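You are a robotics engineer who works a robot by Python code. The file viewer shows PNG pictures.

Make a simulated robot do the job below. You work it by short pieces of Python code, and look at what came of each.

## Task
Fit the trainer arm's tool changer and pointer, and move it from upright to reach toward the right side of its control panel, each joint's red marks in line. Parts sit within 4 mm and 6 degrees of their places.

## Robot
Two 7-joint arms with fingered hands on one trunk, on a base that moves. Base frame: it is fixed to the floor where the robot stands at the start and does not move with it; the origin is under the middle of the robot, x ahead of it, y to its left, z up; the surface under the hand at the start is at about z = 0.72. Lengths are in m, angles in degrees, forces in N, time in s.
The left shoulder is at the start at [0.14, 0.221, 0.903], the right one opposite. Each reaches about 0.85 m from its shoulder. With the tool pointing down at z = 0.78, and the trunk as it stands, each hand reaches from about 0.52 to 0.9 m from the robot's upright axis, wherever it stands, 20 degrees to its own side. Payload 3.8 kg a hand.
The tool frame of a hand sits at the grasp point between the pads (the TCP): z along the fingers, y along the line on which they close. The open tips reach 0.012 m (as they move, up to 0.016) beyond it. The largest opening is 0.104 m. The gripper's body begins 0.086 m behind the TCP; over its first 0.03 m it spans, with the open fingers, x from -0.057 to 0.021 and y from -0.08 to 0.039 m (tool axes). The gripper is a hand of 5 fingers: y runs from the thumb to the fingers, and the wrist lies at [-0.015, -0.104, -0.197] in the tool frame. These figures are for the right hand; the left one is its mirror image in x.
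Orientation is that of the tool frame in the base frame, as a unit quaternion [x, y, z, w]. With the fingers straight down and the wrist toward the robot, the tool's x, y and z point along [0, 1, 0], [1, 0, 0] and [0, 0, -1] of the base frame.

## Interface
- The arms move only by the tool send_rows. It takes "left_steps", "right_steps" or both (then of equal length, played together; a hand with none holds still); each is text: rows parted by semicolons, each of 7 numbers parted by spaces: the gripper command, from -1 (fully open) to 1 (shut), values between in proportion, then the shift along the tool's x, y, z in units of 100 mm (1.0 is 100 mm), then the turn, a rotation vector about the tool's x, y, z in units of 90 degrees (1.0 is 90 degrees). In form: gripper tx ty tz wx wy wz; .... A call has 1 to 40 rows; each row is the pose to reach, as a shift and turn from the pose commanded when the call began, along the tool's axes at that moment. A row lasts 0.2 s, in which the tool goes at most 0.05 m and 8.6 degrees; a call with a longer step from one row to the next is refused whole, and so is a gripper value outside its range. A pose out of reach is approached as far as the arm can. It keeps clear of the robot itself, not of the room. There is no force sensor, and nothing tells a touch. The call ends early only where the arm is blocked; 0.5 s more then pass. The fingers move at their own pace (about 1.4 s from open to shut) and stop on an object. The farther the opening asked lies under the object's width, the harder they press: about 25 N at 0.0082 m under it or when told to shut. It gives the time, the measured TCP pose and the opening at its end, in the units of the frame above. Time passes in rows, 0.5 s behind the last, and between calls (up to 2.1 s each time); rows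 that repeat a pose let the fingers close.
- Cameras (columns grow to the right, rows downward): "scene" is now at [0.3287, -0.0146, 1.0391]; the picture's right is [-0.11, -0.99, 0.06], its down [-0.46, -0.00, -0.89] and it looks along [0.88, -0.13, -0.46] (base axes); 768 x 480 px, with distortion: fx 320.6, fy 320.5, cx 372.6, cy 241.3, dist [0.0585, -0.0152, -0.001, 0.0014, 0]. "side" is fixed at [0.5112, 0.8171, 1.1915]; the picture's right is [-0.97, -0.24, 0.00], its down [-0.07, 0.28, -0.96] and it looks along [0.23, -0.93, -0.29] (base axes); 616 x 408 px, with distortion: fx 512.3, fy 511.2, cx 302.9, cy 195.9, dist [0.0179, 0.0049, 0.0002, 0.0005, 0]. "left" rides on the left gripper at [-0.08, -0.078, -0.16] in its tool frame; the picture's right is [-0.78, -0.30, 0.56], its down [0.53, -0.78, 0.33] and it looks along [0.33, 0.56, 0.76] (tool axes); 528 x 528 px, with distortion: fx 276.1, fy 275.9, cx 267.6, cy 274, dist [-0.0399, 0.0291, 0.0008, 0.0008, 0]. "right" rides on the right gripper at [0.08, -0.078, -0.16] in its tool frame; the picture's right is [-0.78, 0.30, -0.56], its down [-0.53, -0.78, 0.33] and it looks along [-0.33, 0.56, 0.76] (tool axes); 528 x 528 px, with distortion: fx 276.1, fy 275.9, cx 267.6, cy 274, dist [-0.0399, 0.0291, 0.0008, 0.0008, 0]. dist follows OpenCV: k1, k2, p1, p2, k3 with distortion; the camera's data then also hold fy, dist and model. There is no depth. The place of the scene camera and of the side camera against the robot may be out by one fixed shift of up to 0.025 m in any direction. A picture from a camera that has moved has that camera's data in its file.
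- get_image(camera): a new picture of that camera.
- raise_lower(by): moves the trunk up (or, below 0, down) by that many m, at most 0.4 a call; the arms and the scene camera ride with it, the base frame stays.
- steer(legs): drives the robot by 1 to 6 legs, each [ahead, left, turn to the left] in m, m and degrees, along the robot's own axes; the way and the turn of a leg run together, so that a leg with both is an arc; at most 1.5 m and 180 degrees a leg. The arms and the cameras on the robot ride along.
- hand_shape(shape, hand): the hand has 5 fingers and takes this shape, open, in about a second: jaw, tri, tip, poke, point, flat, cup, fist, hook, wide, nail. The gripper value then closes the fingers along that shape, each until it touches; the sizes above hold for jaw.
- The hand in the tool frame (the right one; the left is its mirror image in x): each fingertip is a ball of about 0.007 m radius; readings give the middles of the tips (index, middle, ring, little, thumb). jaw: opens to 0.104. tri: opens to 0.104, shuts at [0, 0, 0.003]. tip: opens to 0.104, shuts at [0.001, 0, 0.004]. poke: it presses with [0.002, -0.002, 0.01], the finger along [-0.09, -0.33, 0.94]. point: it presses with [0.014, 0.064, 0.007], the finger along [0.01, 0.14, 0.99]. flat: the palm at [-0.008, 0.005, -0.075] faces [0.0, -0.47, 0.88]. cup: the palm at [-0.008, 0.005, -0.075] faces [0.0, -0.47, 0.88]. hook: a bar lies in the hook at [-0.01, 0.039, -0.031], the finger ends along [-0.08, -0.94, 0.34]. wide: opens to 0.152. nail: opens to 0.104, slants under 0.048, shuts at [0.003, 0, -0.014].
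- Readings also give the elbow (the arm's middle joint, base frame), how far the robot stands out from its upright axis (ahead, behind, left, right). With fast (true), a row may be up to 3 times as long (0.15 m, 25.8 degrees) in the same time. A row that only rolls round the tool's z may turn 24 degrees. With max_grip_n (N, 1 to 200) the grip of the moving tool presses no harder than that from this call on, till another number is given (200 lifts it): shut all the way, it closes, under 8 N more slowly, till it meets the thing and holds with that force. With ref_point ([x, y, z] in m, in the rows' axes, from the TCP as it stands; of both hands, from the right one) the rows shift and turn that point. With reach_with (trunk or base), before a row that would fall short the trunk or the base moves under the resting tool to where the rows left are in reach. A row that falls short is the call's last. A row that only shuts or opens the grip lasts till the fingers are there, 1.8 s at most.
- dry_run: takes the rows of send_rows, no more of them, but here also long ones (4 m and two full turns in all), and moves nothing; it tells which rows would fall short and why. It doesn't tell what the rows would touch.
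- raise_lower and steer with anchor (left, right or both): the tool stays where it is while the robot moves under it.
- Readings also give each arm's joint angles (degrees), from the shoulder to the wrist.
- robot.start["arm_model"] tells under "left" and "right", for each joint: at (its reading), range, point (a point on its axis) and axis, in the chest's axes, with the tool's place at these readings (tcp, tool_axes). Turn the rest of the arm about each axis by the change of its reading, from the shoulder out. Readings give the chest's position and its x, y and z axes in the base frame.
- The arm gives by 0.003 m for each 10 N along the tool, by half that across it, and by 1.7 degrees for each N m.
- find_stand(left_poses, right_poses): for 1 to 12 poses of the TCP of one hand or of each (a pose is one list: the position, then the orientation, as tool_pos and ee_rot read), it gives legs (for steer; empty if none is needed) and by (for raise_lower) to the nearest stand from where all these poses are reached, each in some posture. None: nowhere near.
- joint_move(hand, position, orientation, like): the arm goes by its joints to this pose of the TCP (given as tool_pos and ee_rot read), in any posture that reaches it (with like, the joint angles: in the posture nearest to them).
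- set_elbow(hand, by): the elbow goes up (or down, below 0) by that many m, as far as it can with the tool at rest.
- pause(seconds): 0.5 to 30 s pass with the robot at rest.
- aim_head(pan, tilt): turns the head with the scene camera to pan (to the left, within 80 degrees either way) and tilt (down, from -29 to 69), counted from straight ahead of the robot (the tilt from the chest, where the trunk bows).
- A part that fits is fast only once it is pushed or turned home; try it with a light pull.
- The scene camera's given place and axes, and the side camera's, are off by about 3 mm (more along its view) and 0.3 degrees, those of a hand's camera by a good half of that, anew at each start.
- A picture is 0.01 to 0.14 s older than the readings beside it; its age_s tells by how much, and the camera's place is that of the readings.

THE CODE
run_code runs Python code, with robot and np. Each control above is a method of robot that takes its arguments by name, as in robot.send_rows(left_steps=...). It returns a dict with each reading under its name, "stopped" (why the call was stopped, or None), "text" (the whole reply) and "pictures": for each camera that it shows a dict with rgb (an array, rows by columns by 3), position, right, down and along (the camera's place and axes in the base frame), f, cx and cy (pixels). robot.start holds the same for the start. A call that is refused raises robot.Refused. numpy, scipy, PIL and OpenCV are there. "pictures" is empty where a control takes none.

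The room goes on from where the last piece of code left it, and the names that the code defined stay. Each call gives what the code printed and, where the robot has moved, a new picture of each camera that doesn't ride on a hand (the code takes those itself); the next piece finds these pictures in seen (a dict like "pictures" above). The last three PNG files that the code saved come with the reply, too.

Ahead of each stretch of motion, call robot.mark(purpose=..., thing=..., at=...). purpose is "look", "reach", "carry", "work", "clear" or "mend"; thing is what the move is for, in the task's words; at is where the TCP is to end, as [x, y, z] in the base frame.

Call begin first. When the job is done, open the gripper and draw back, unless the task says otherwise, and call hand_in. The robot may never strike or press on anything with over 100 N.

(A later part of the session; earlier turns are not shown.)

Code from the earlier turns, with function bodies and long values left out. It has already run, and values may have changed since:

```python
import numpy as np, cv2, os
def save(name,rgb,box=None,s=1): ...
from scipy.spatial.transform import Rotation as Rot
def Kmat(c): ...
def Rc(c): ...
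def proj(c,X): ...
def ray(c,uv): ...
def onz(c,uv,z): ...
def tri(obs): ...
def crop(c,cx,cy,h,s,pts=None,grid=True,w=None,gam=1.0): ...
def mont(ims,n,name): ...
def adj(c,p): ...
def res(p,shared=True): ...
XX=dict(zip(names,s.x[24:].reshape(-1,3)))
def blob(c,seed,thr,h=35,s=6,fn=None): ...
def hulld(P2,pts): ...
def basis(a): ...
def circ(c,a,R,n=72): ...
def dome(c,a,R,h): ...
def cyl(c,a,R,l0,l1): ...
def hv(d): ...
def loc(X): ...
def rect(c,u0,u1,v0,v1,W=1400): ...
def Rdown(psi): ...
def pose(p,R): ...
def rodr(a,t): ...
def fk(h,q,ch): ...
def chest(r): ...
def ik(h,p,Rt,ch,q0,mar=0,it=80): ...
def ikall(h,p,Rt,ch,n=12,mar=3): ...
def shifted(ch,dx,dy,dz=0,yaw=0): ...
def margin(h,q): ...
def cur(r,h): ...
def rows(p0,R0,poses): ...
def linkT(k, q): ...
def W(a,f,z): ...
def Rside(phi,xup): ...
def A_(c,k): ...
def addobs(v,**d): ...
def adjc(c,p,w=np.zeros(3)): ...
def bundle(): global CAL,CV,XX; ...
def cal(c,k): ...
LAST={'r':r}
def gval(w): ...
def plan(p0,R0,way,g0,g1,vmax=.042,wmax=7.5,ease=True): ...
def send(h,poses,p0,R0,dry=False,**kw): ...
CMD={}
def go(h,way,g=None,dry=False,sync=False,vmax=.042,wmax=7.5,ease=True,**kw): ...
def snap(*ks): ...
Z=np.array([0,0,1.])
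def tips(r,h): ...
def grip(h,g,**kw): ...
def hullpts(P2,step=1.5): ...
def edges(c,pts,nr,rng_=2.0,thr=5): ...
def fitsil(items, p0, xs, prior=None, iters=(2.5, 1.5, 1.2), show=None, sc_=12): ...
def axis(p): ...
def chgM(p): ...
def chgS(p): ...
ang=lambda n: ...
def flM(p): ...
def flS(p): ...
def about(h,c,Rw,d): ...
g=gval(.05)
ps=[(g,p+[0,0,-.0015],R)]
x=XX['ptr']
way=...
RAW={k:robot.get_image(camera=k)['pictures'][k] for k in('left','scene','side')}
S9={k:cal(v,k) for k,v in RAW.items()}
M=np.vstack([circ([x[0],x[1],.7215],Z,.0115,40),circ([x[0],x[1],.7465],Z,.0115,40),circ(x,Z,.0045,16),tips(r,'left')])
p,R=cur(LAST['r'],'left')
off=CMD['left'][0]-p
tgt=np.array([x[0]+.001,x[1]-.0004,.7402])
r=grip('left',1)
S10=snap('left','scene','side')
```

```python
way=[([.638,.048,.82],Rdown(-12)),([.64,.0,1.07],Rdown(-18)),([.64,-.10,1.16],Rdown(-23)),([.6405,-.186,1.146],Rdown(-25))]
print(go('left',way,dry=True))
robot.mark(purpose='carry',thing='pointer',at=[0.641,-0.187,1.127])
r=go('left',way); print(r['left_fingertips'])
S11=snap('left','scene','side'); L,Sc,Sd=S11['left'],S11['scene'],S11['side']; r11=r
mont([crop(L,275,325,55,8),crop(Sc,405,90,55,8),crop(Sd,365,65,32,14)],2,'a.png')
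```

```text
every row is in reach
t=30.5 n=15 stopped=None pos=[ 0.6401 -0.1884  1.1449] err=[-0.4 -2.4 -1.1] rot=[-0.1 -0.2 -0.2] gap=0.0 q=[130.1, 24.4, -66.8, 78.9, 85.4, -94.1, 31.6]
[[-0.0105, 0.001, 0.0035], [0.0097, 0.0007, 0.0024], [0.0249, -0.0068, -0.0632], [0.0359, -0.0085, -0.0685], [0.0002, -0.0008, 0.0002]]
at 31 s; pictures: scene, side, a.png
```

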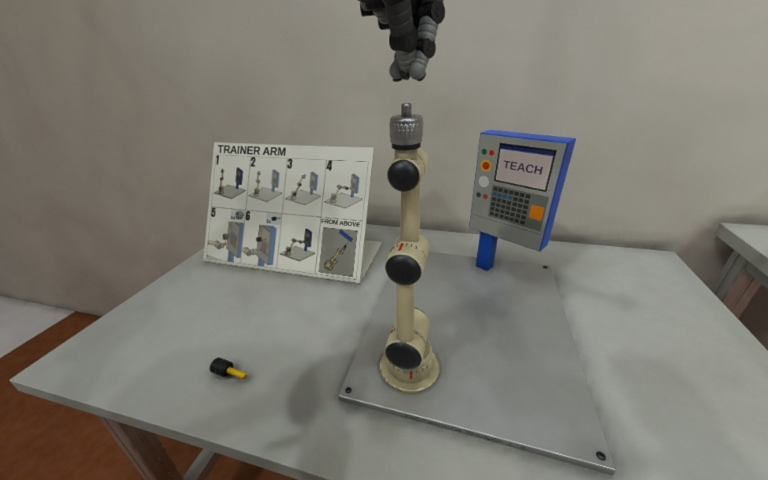

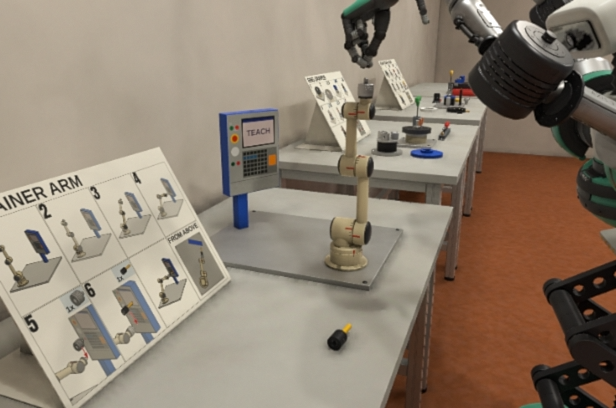

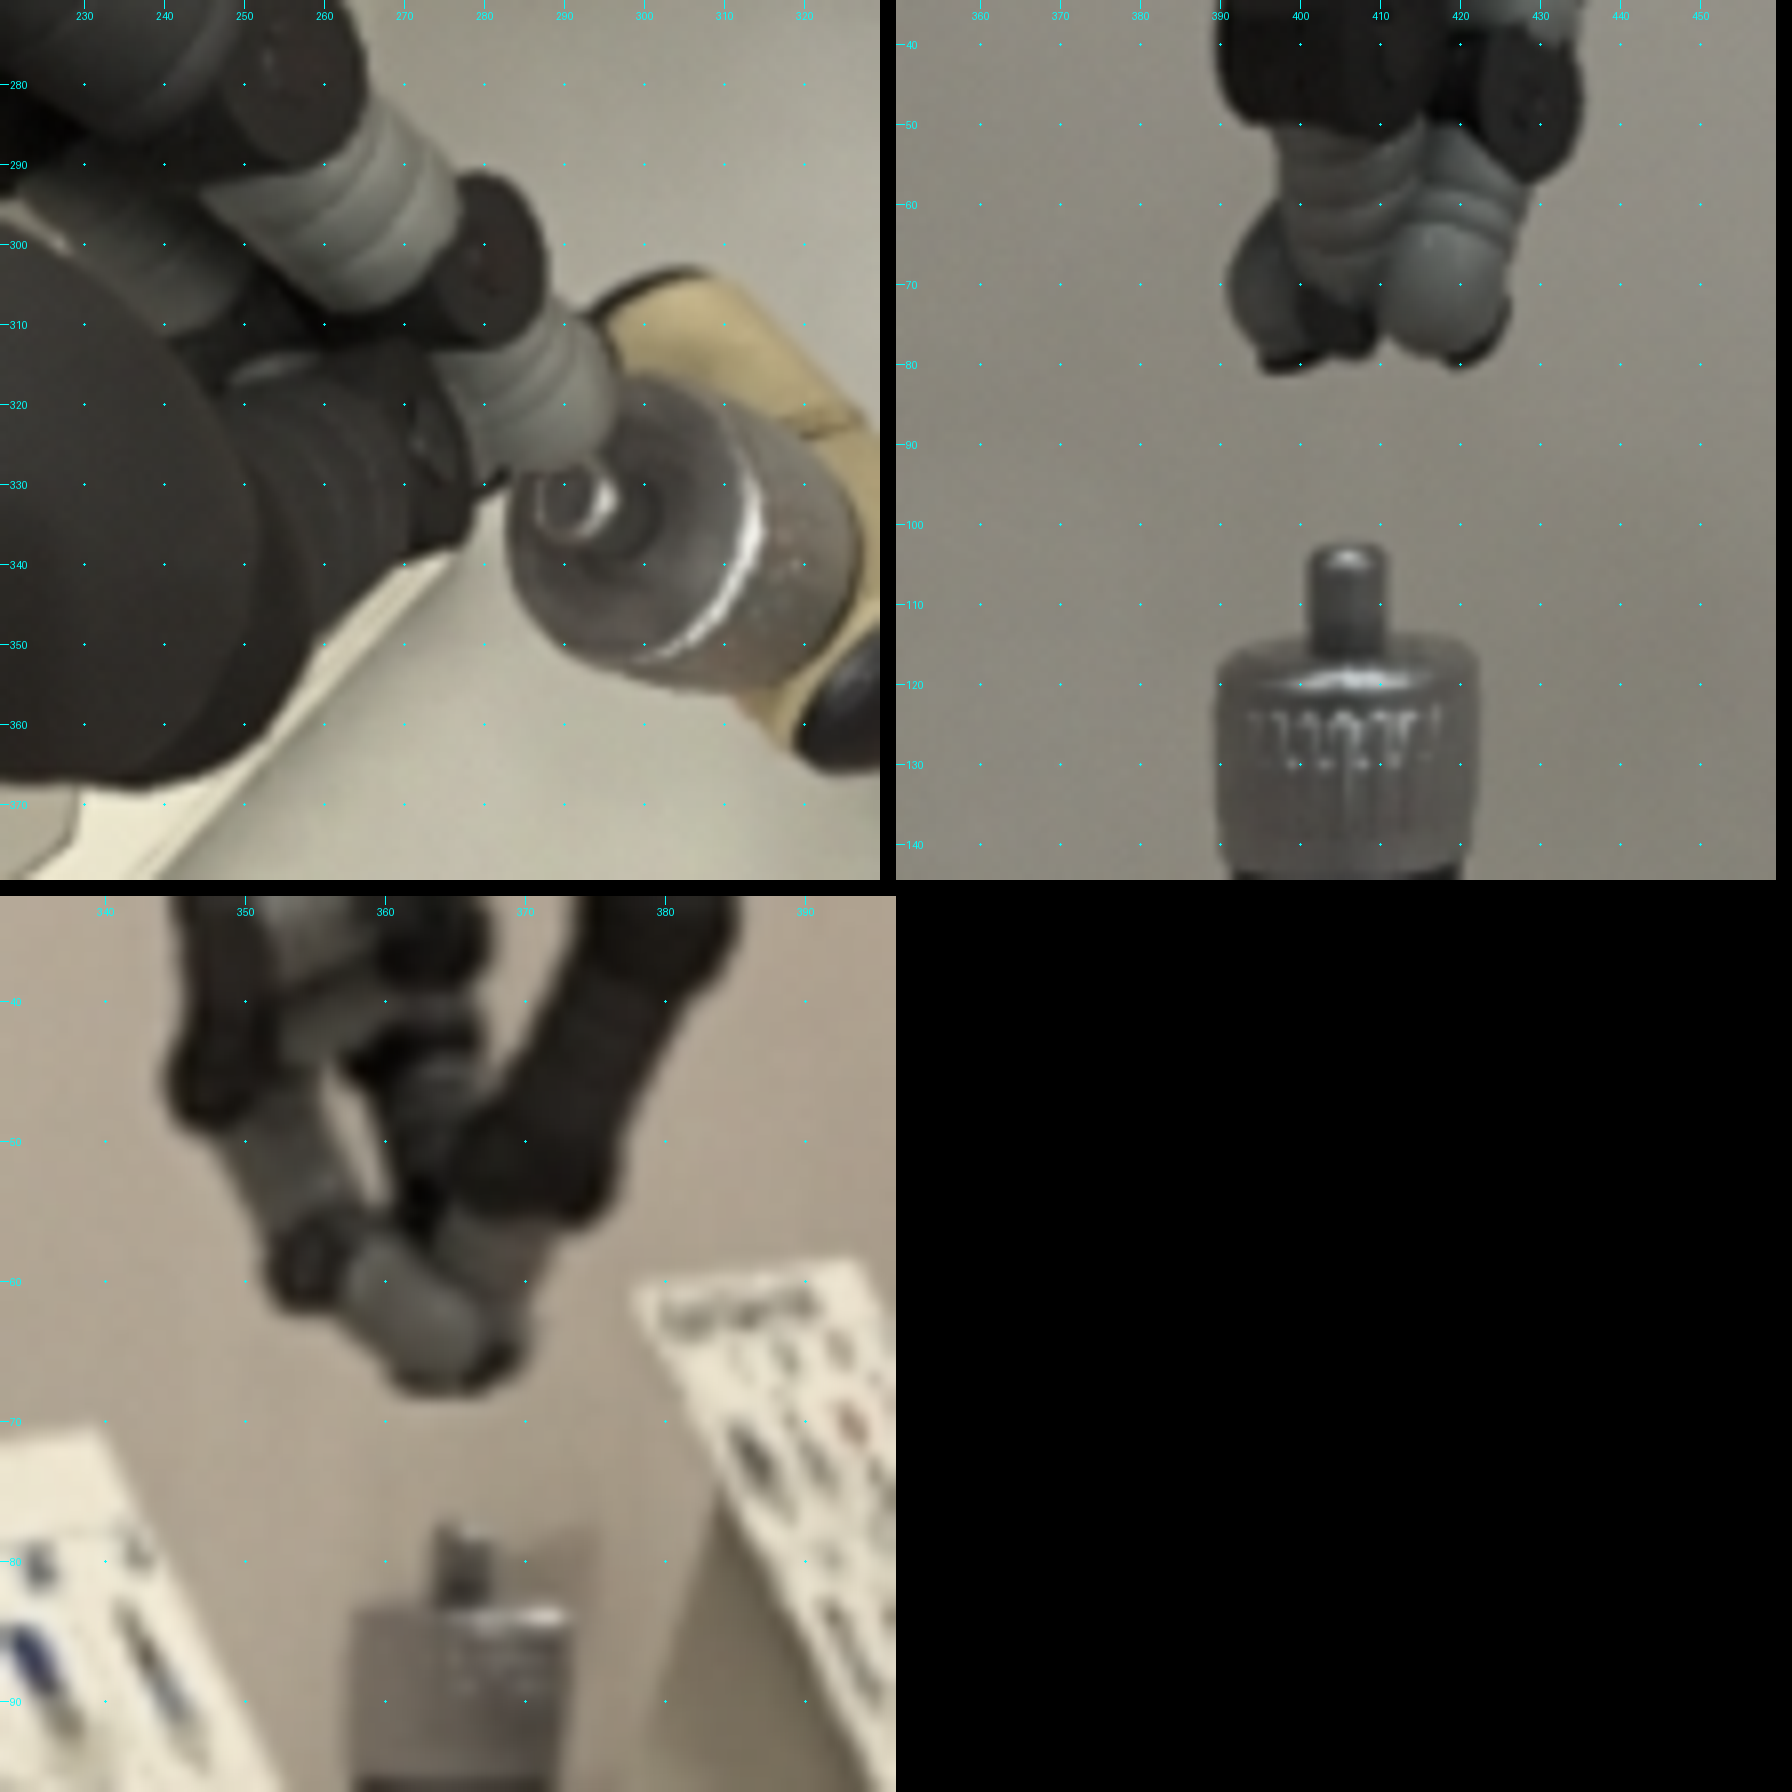

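```python
S12=snap('left','scene','side'); L,Sc,Sd=S12['left'],S12['scene'],S12['side']
b0=onz(Sc,(221,367),.733); t0=onz(Sc,(244,375),.733); print(b0,t0, proj(L,b0), r['chest position'])
mont([crop(Sc,228,369,28,14),crop(Sd,340,337,22,18),crop(S11['scene'],228,369,28,14),crop(L,*proj(L,b0)[0],28,14)],2,'a.png')
```

```text
[0.6336 0.1088 0.733 ] [0.6237 0.0637 0.733 ] [[303.0684 492.1028]] [0.1251, -0.2216, 1.0389]
at 31 s; pictures: a.png
```

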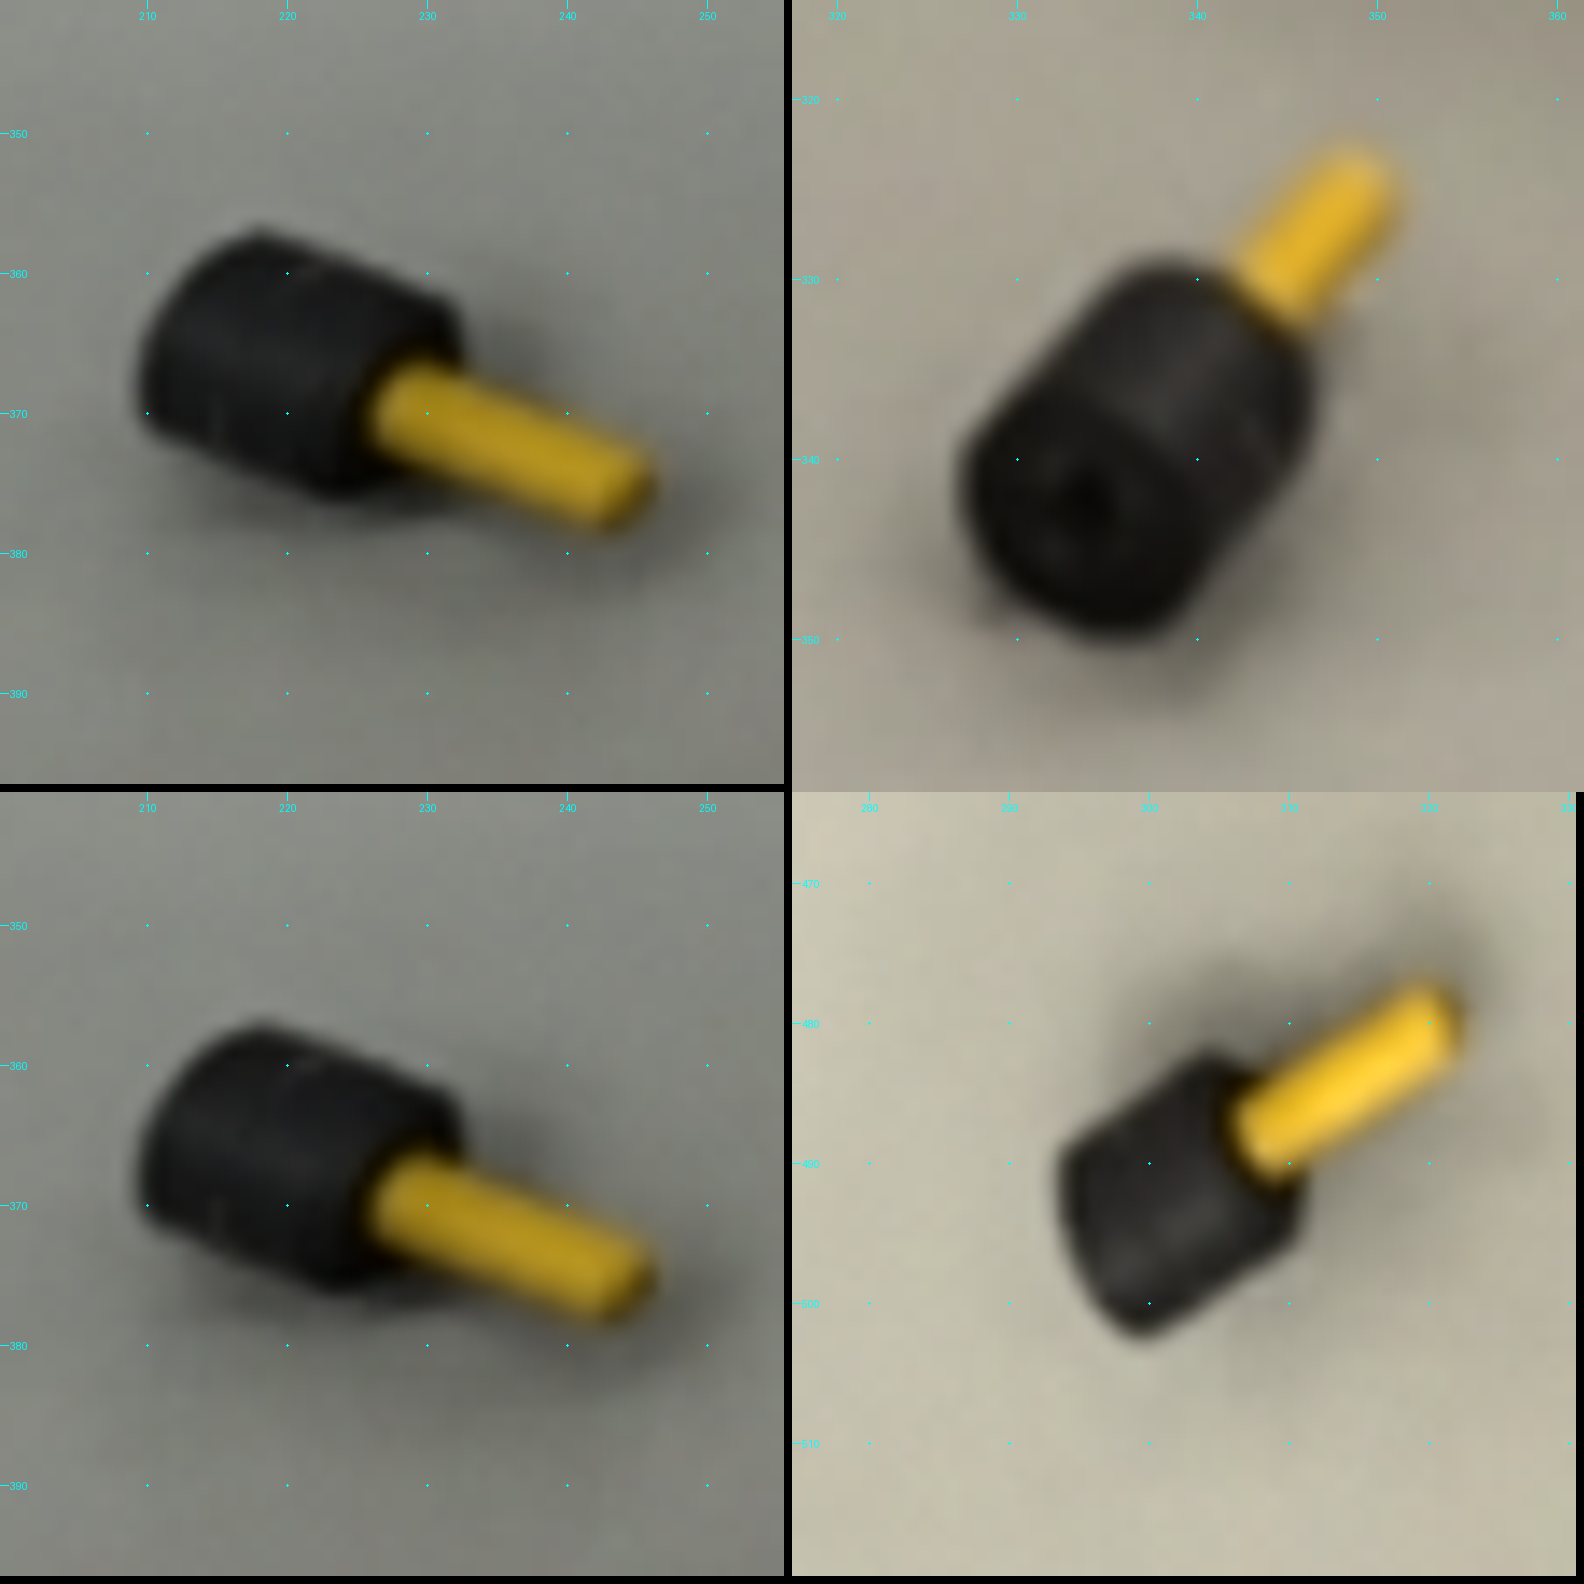

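```python
def dirv(p): return hv(p[3])*np.cos(np.radians(p[4]))+Z*np.sin(np.radians(p[4]))
def pB(p): return cyl(p[:3],dirv(p),p[5],0,p[6])
def pR(p): return cyl(p[:3],dirv(p),.0047,p[6],p[7])
def notin(c,m,p,mg=1.5): return lambda a,n: hulld(proj(c,m(p)),a)>mg
def fitptr(cams,p0,show='a.png',fixed=False):
    p=np.array(p0,float)
    for it in range(2):
        items=[]
        for c,w in cams: items+=[(c,pB,notin(c,pR,p),w),(c,pR,notin(c,pB,p),w)]
        p,e=fitsil(items,p,[.001]*3+[1,1]+[.001]*3,prior=lambda p:(p[5:]-[.0115,.025,.060])/(.0002 if fixed else .003),show=show)
    return p,e
pp,e=fitptr([(Sc,1),(Sd,1),(L,1)],[.636,.121,.733,-102,0,.0115,.025,.060]); print(pp,e)
chN=chest(LAST['r'])
pb=pp[:3]+dirv(pp)*.014; psi=pp[3]+90
q=LAST['r']['left_joint angles']
q,e=ik('left',pb+[0,0,.002],Rdown(psi),chN,q,2,200); print('pick',psi,e,q.round())
for phi in(-110,-97,-80,-65,-50):
    q2,e=ik('left',np.array([.64,-.186,1.13]),Rside(phi,0),chN,q,2,300); pts=fk('left',q2,chN)[2]; print(phi,round(e,3),q2.round(),pts[3].round(2),pts[5].round(2))
```

```text
[   0.6373    0.1212    0.7327 -104.7047    0.8548    0.0115    0.0243    0.0568] 0.3227614717982412
pick -14.704671254808844 6.747040234937101e-05 [ 85.  79. -81. 108.  69. -44.  21.]
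-110 0.0 [ 96.  53. -62.  97. 147. -37.  35.] [0.36 0.22 1.  ] [0.61 0.04 1.11]
-97 0.0 [101.  60. -69. 109. 129. -20.  56.] [0.33 0.24 1.02] [0.56 0.02 1.11]
-80 0.0 [100.  63. -67. 122.  49. -23. 135.] [0.32 0.25 1.02] [ 0.5  -0.01  1.12]
-65 0.0 [ 93.  57. -58. 130.  27. -48. 152.] [0.34 0.23 1.  ] [ 0.46 -0.05  1.12]
-50 0.0 [ 96.  48. -62. 133.  15. -73. 159.] [0.37 0.2  1.  ] [ 0.43 -0.1   1.12]
at 31 s; pictures: a.png
```

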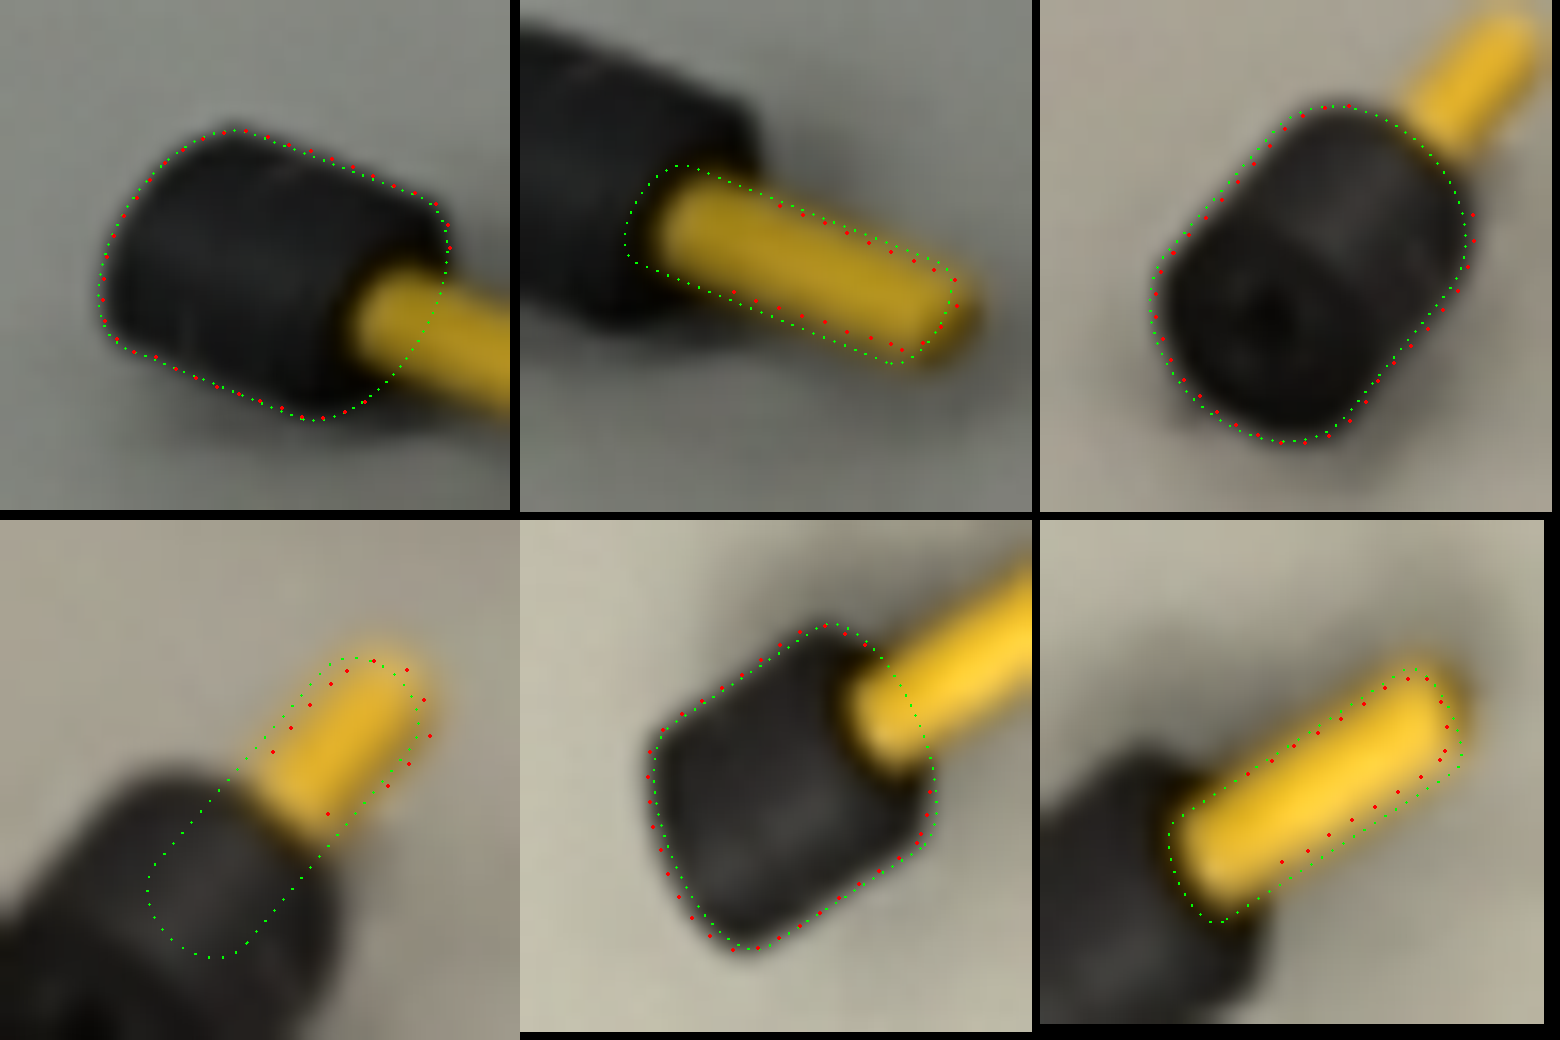

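```python
Rp=Rdown(-14.7); pb=pp[:3]+dirv(pp)*.0138+hv(-14.7)*.0015
way=[([.64,-.11,1.15],Rdown(-22)),([.637,.05,1.0],Rdown(-17)),([pb[0],pb[1],.82],Rp),([pb[0],pb[1],.762],Rp)]
print(go('left',way,gval(.046),dry=True))
robot.mark(purpose='mend',thing='pointer',at=[float(pb[0]),float(pb[1]),0.736])
r=go('left',way,gval(.046)); print(r['left_fingertips'])
S13=snap('left','scene','side'); L,Sc,Sd=S13['left'],S13['scene'],S13['side']
mont([crop(L,290,325,55,8,proj(L,np.vstack([pB(pp),pR(pp),tips(r,'left')])))],1,'a.png')
```

```text
every row is in reach
t=34.8 n=15 stopped=None pos=[0.6347 0.1072 0.7595] err=[-0.5627 -0.2689 -2.5   ] rot=[-0.1  0.1 -0.3] gap=0.0443 q=[82.6, 79.3, -75.6, 108.8, 71.4, -47.2, 19.4]
[[-0.0092, 0.0301, 0.0041], [0.0087, 0.0301, 0.0039], [0.0257, -0.0067, -0.0557], [0.0359, -0.0078, -0.0622], [0.0004, -0.0308, 0.0031]]
at 35 s; pictures: scene, side, a.png
```

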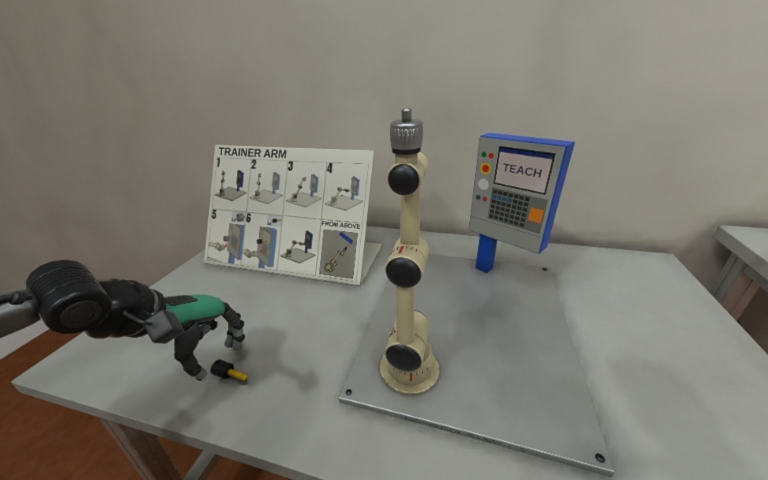

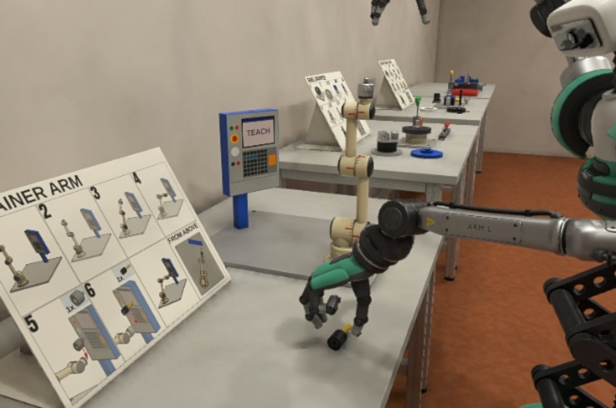

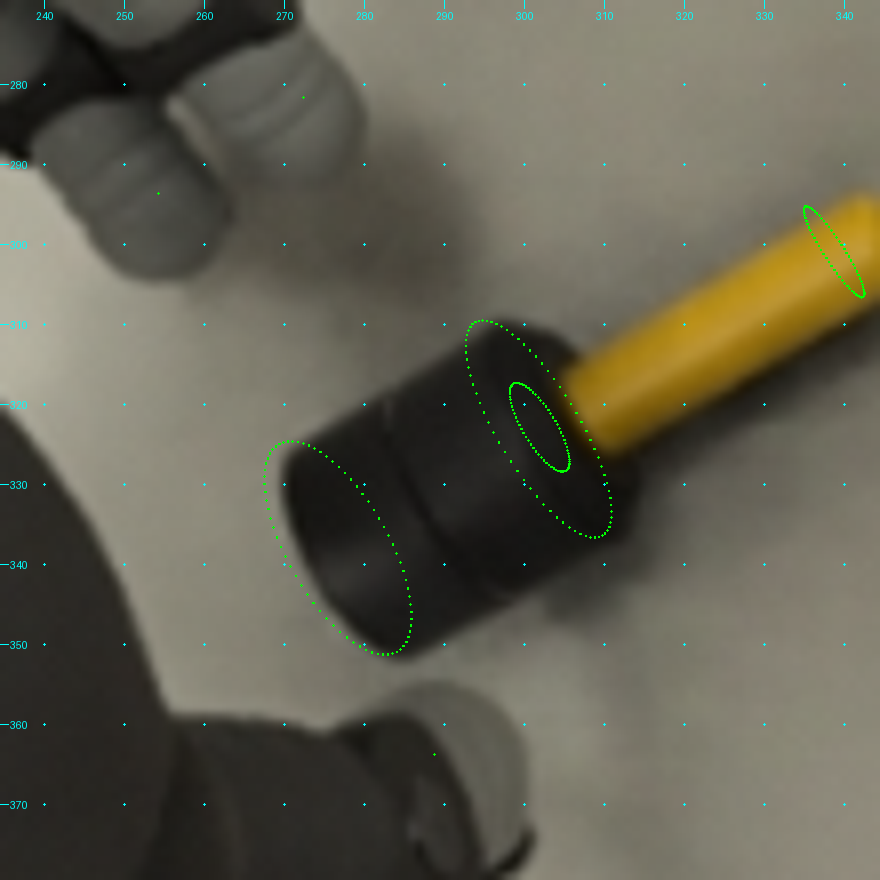

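```python
def pB(p): return np.vstack([cyl(p[:3],dirv(p),p[5],0,p[6]),circ(p[:3]+dirv(p)*(p[6]+.004),dirv(p),.0075)])
def pR(p): return cyl(p[:3],dirv(p),.0045,p[6]+.004,p[7])
p_=pp.copy(); p_[:3]+=dirv(pp)*.0015; p_[7]=.061
for it in range(2):
    items=[(L,pB,notin(L,pR,p_),1),(L,pR,notin(L,pB,p_),.3),(Sc,pB,notin(Sc,pR,p_),.5),(Sd,pB,notin(Sd,pR,p_),.5)]
    p_,e=fitsil(items,p_,[.001]*3+[1,1]+[.001]*3,prior=lambda p:np.r_[p[4]/.1,(p[5]-.0115)/.0003],show='a.png')
print(p_,e); pp=p_
p,R=cur(LAST['r'],'left'); print(R.T@(pp[:3]-p),R.T@dirv(pp))
```

```text
[   0.6359    0.1202    0.7324 -104.4011   -0.0001    0.0115    0.0248    0.0611] 0.10713461407283376
[ 0.013  -0.0022  0.0271] [-1.      0.0096  0.0016]
at 35 s; pictures: a.png
```

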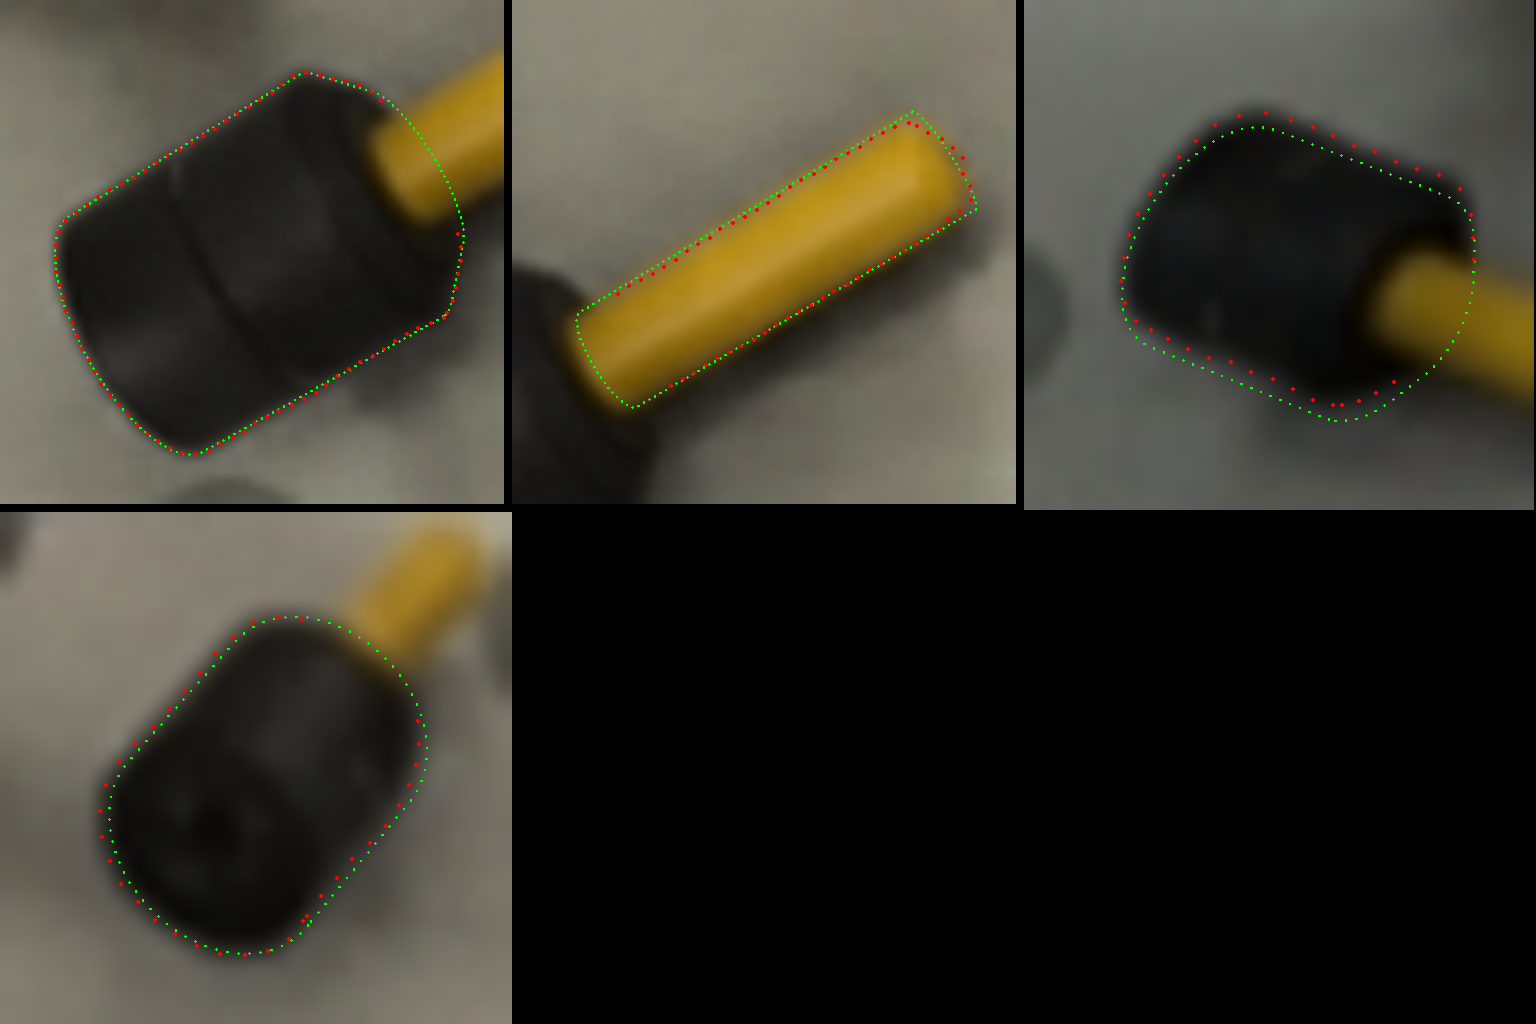

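```python
pc_,Rc_=CMD['left']
robot.mark(purpose='mend',thing='pointer',at=[0.6333,0.1068,0.7352])
r=go('left',[(pc_+Rc_@np.array([-.0007,-.0012,.0243]),Rc_)],vmax=.013)
r=grip('left',1,max_grip_n=10); print(r['left_fingertips'])
S14=snap('left','scene','side'); L,Sc,Sd=S14['left'],S14['scene'],S14['side']
mont([crop(L,285,320,55,8,proj(L,tips(r,'left'))),crop(Sd,338,332,27,16)],2,'a.png')
```

```text
t=35.6 n=2 stopped=None pos=[0.6346 0.1069 0.7367] err=[ 0.6756 -0.1964 -1.    ] rot=[-0.1  0.1 -0.3] gap=0.0443 q=[83.5, 78.5, -80.5, 107.6, 69.2, -43.5, 20.7]
t=37.3 n=1 stopped=None pos=[0.6345 0.1071 0.7369] err=[ 0.5756  0.0036 -0.8   ] rot=[-0.1  0.1 -0.3] gap=0.0186 q=[83.4, 78.5, -80.4, 107.6, 69.2, -43.5, 20.7]
[[-0.0094, 0.0168, 0.0042], [0.009, 0.0161, 0.0038], [0.0255, -0.007, -0.0603], [0.0351, -0.0069, -0.0654], [-0.0002, -0.0182, 0.0026]]
at 37 s; pictures: scene, side, a.png
```

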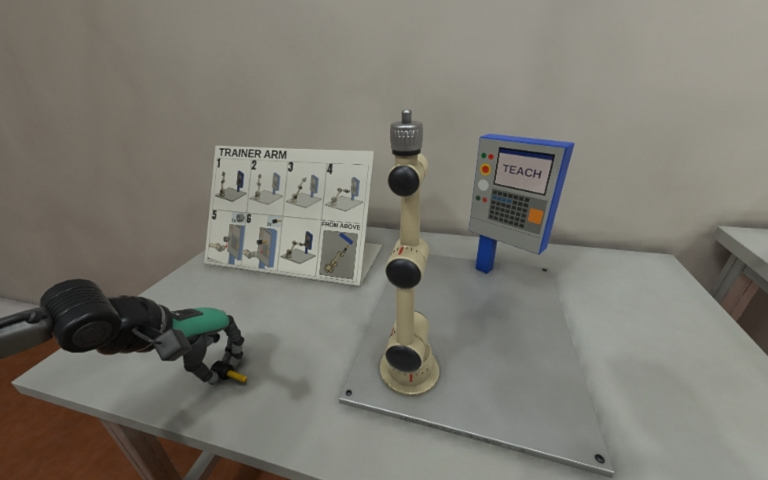

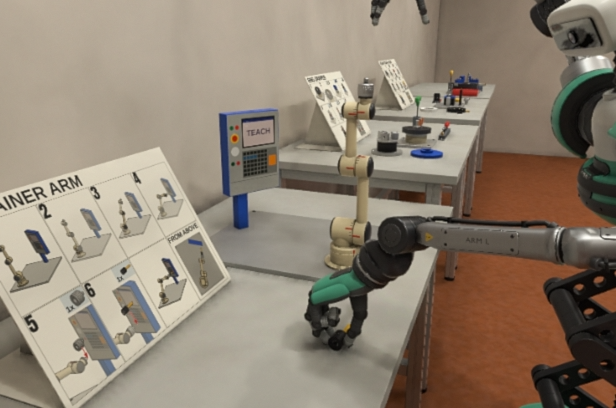

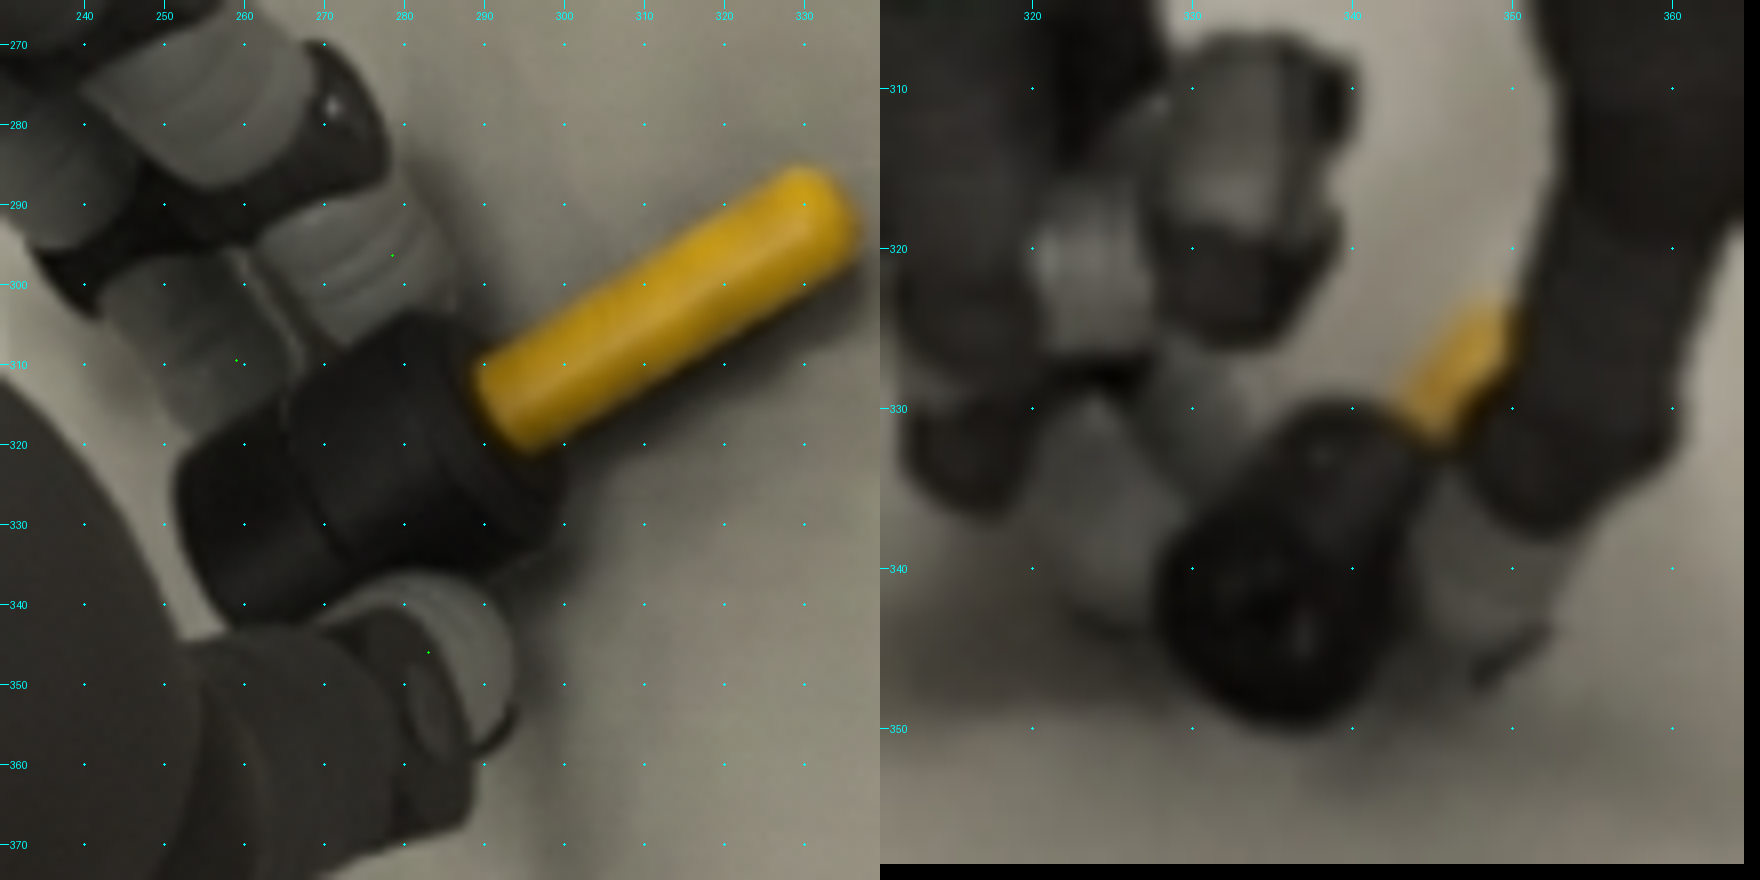

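```python
pc_,Rc_=CMD['left']
robot.mark(purpose='mend',thing='pointer',at=[0.634,0.107,0.767])
r=go('left',[(pc_+[0,0,.03],Rc_)],vmax=.012); print(r['left_fingertips'])
S15=snap('left','scene','side'); L,Sc,Sd=S15['left'],S15['scene'],S15['side']
mont([crop(S14['left'],285,320,55,8),crop(L,285,320,55,8),crop(Sd,338,315,27,16)],2,'a.png')
```

```text
t=38.3 n=3 stopped=None pos=[0.6329 0.1073 0.7679] err=[-1.0244  0.2036  0.2   ] rot=[-0.1 -0.1 -0.3] gap=0.0187 q=[85.4, 79.7, -78.0, 109.2, 72.0, -47.4, 19.4]
[[-0.0094, 0.0168, 0.0042], [0.009, 0.0161, 0.0038], [0.025, -0.0043, -0.0659], [0.0364, -0.0062, -0.07], [-0.0002, -0.0182, 0.0026]]
at 38 s; pictures: scene, side, a.png
```

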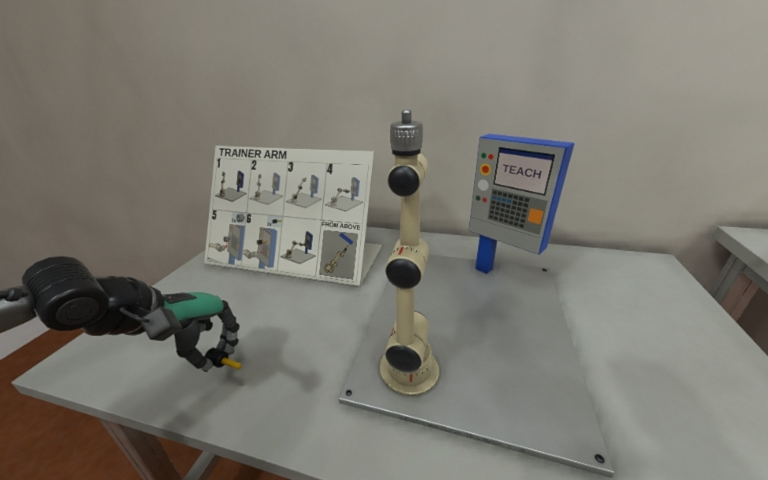

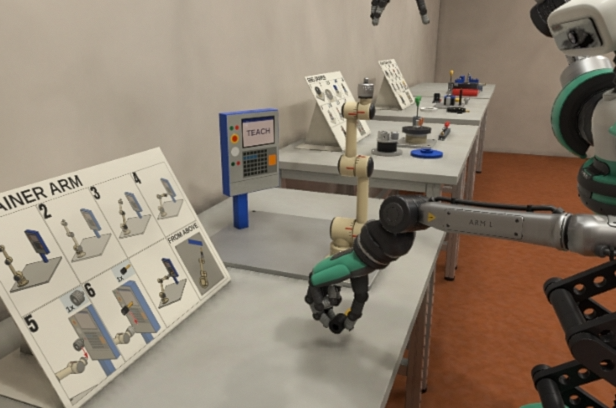

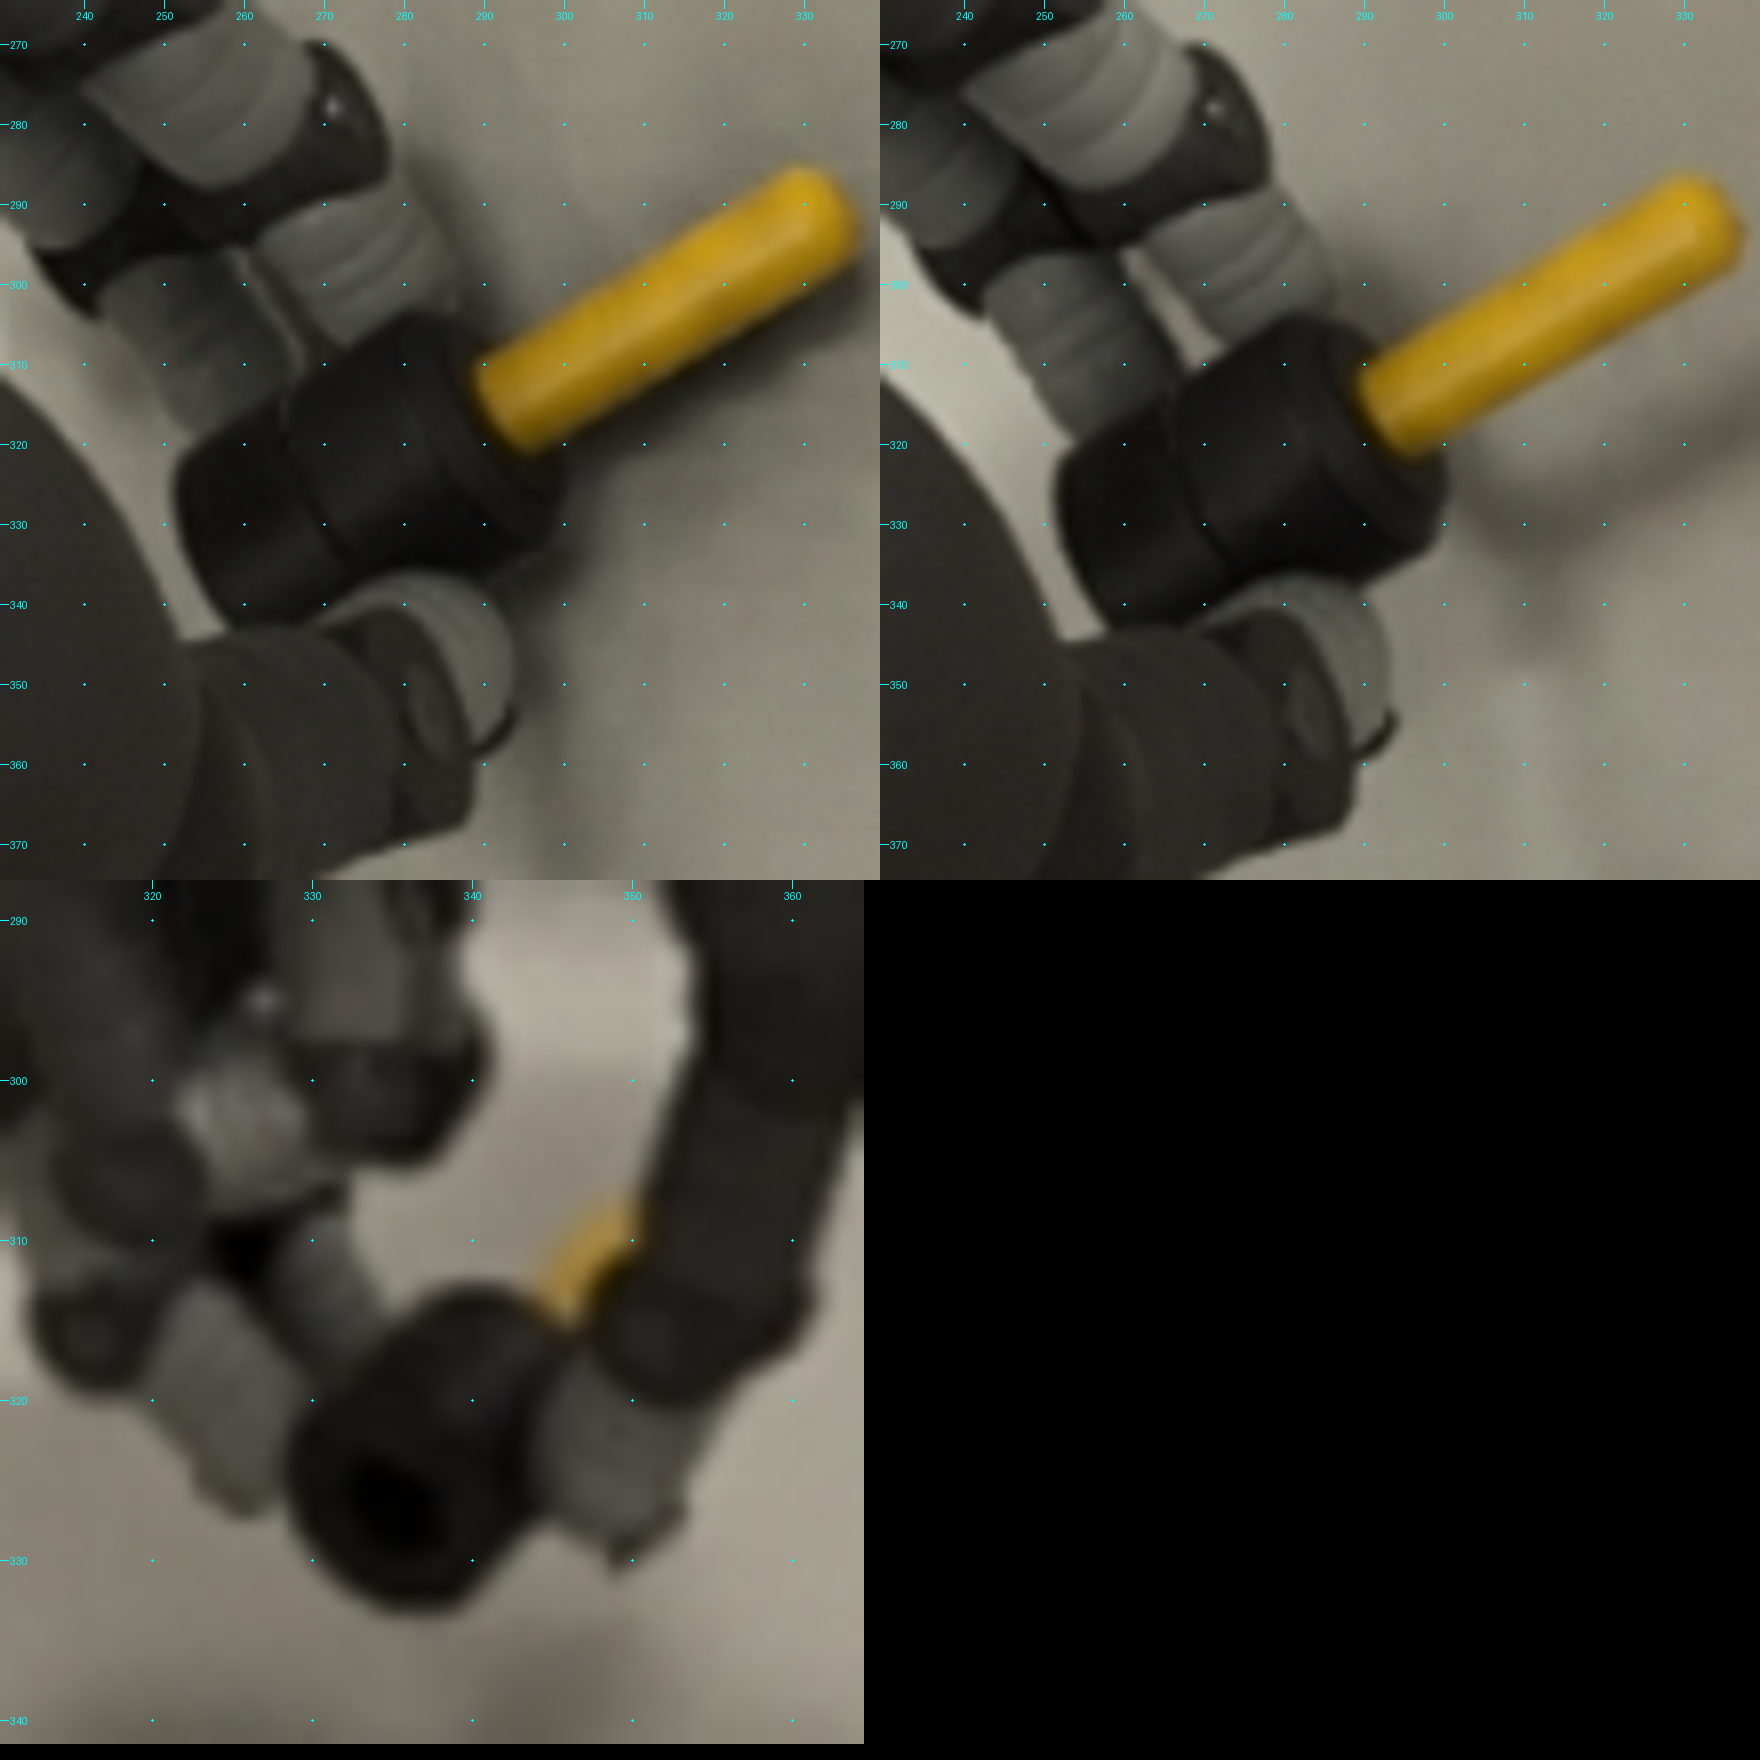

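```python
from scipy.spatial.transform import Slerp
def mix(Ra,Rb,t): return Slerp([0,1],Rot.from_matrix([Ra,Rb]))(t).as_matrix()
Ra=CMD['left'][1]; Rs=Rside(-103,0)
stub=np.array([.6395,-.1864,1.118])
pe=stub+[0,0,.012]-Rs@np.array([.013,-.001,.004])
way=[([.635,.09,.86],mix(Ra,Rs,.2)),([.638,.02,1.06],mix(Ra,Rs,.75)),([.64,-.08,1.145],Rs),(pe,Rs)]
print(pe,go('left',way,dry=True,vmax=.035,wmax=6.5))
robot.mark(purpose='carry',thing='pointer',at=[float(pe[0]),float(pe[1]),1.12])
r=go('left',way,vmax=.035,wmax=6.5); print(r['left_fingertips'])
S16=snap('left','scene','side'); L,Sc,Sd=S16['left'],S16['scene'],S16['side']
mont([crop(L,280,330,73,6),crop(Sc,405,75,73,6),crop(Sd,365,65,32,14)],2,'a.png')
```

```text
[ 0.6414 -0.1827  1.143 ] every row is in reach
t=42.6 n=19 stopped=None pos=[ 0.6417 -0.1844  1.1431] err=[ 0.3258 -1.6725  0.1   ] rot=[-0.1 -0.1 -0.1] gap=0.0187 q=[94.5, 55.1, -59.0, 102.4, 133.9, -30.2, 47.9]
[[-0.0094, 0.0168, 0.0042], [0.009, 0.0161, 0.0038], [0.025, -0.0043, -0.0659], [0.0364, -0.0062, -0.07], [-0.0002, -0.0182, 0.0026]]
at 43 s; pictures: scene, side, a.png
```

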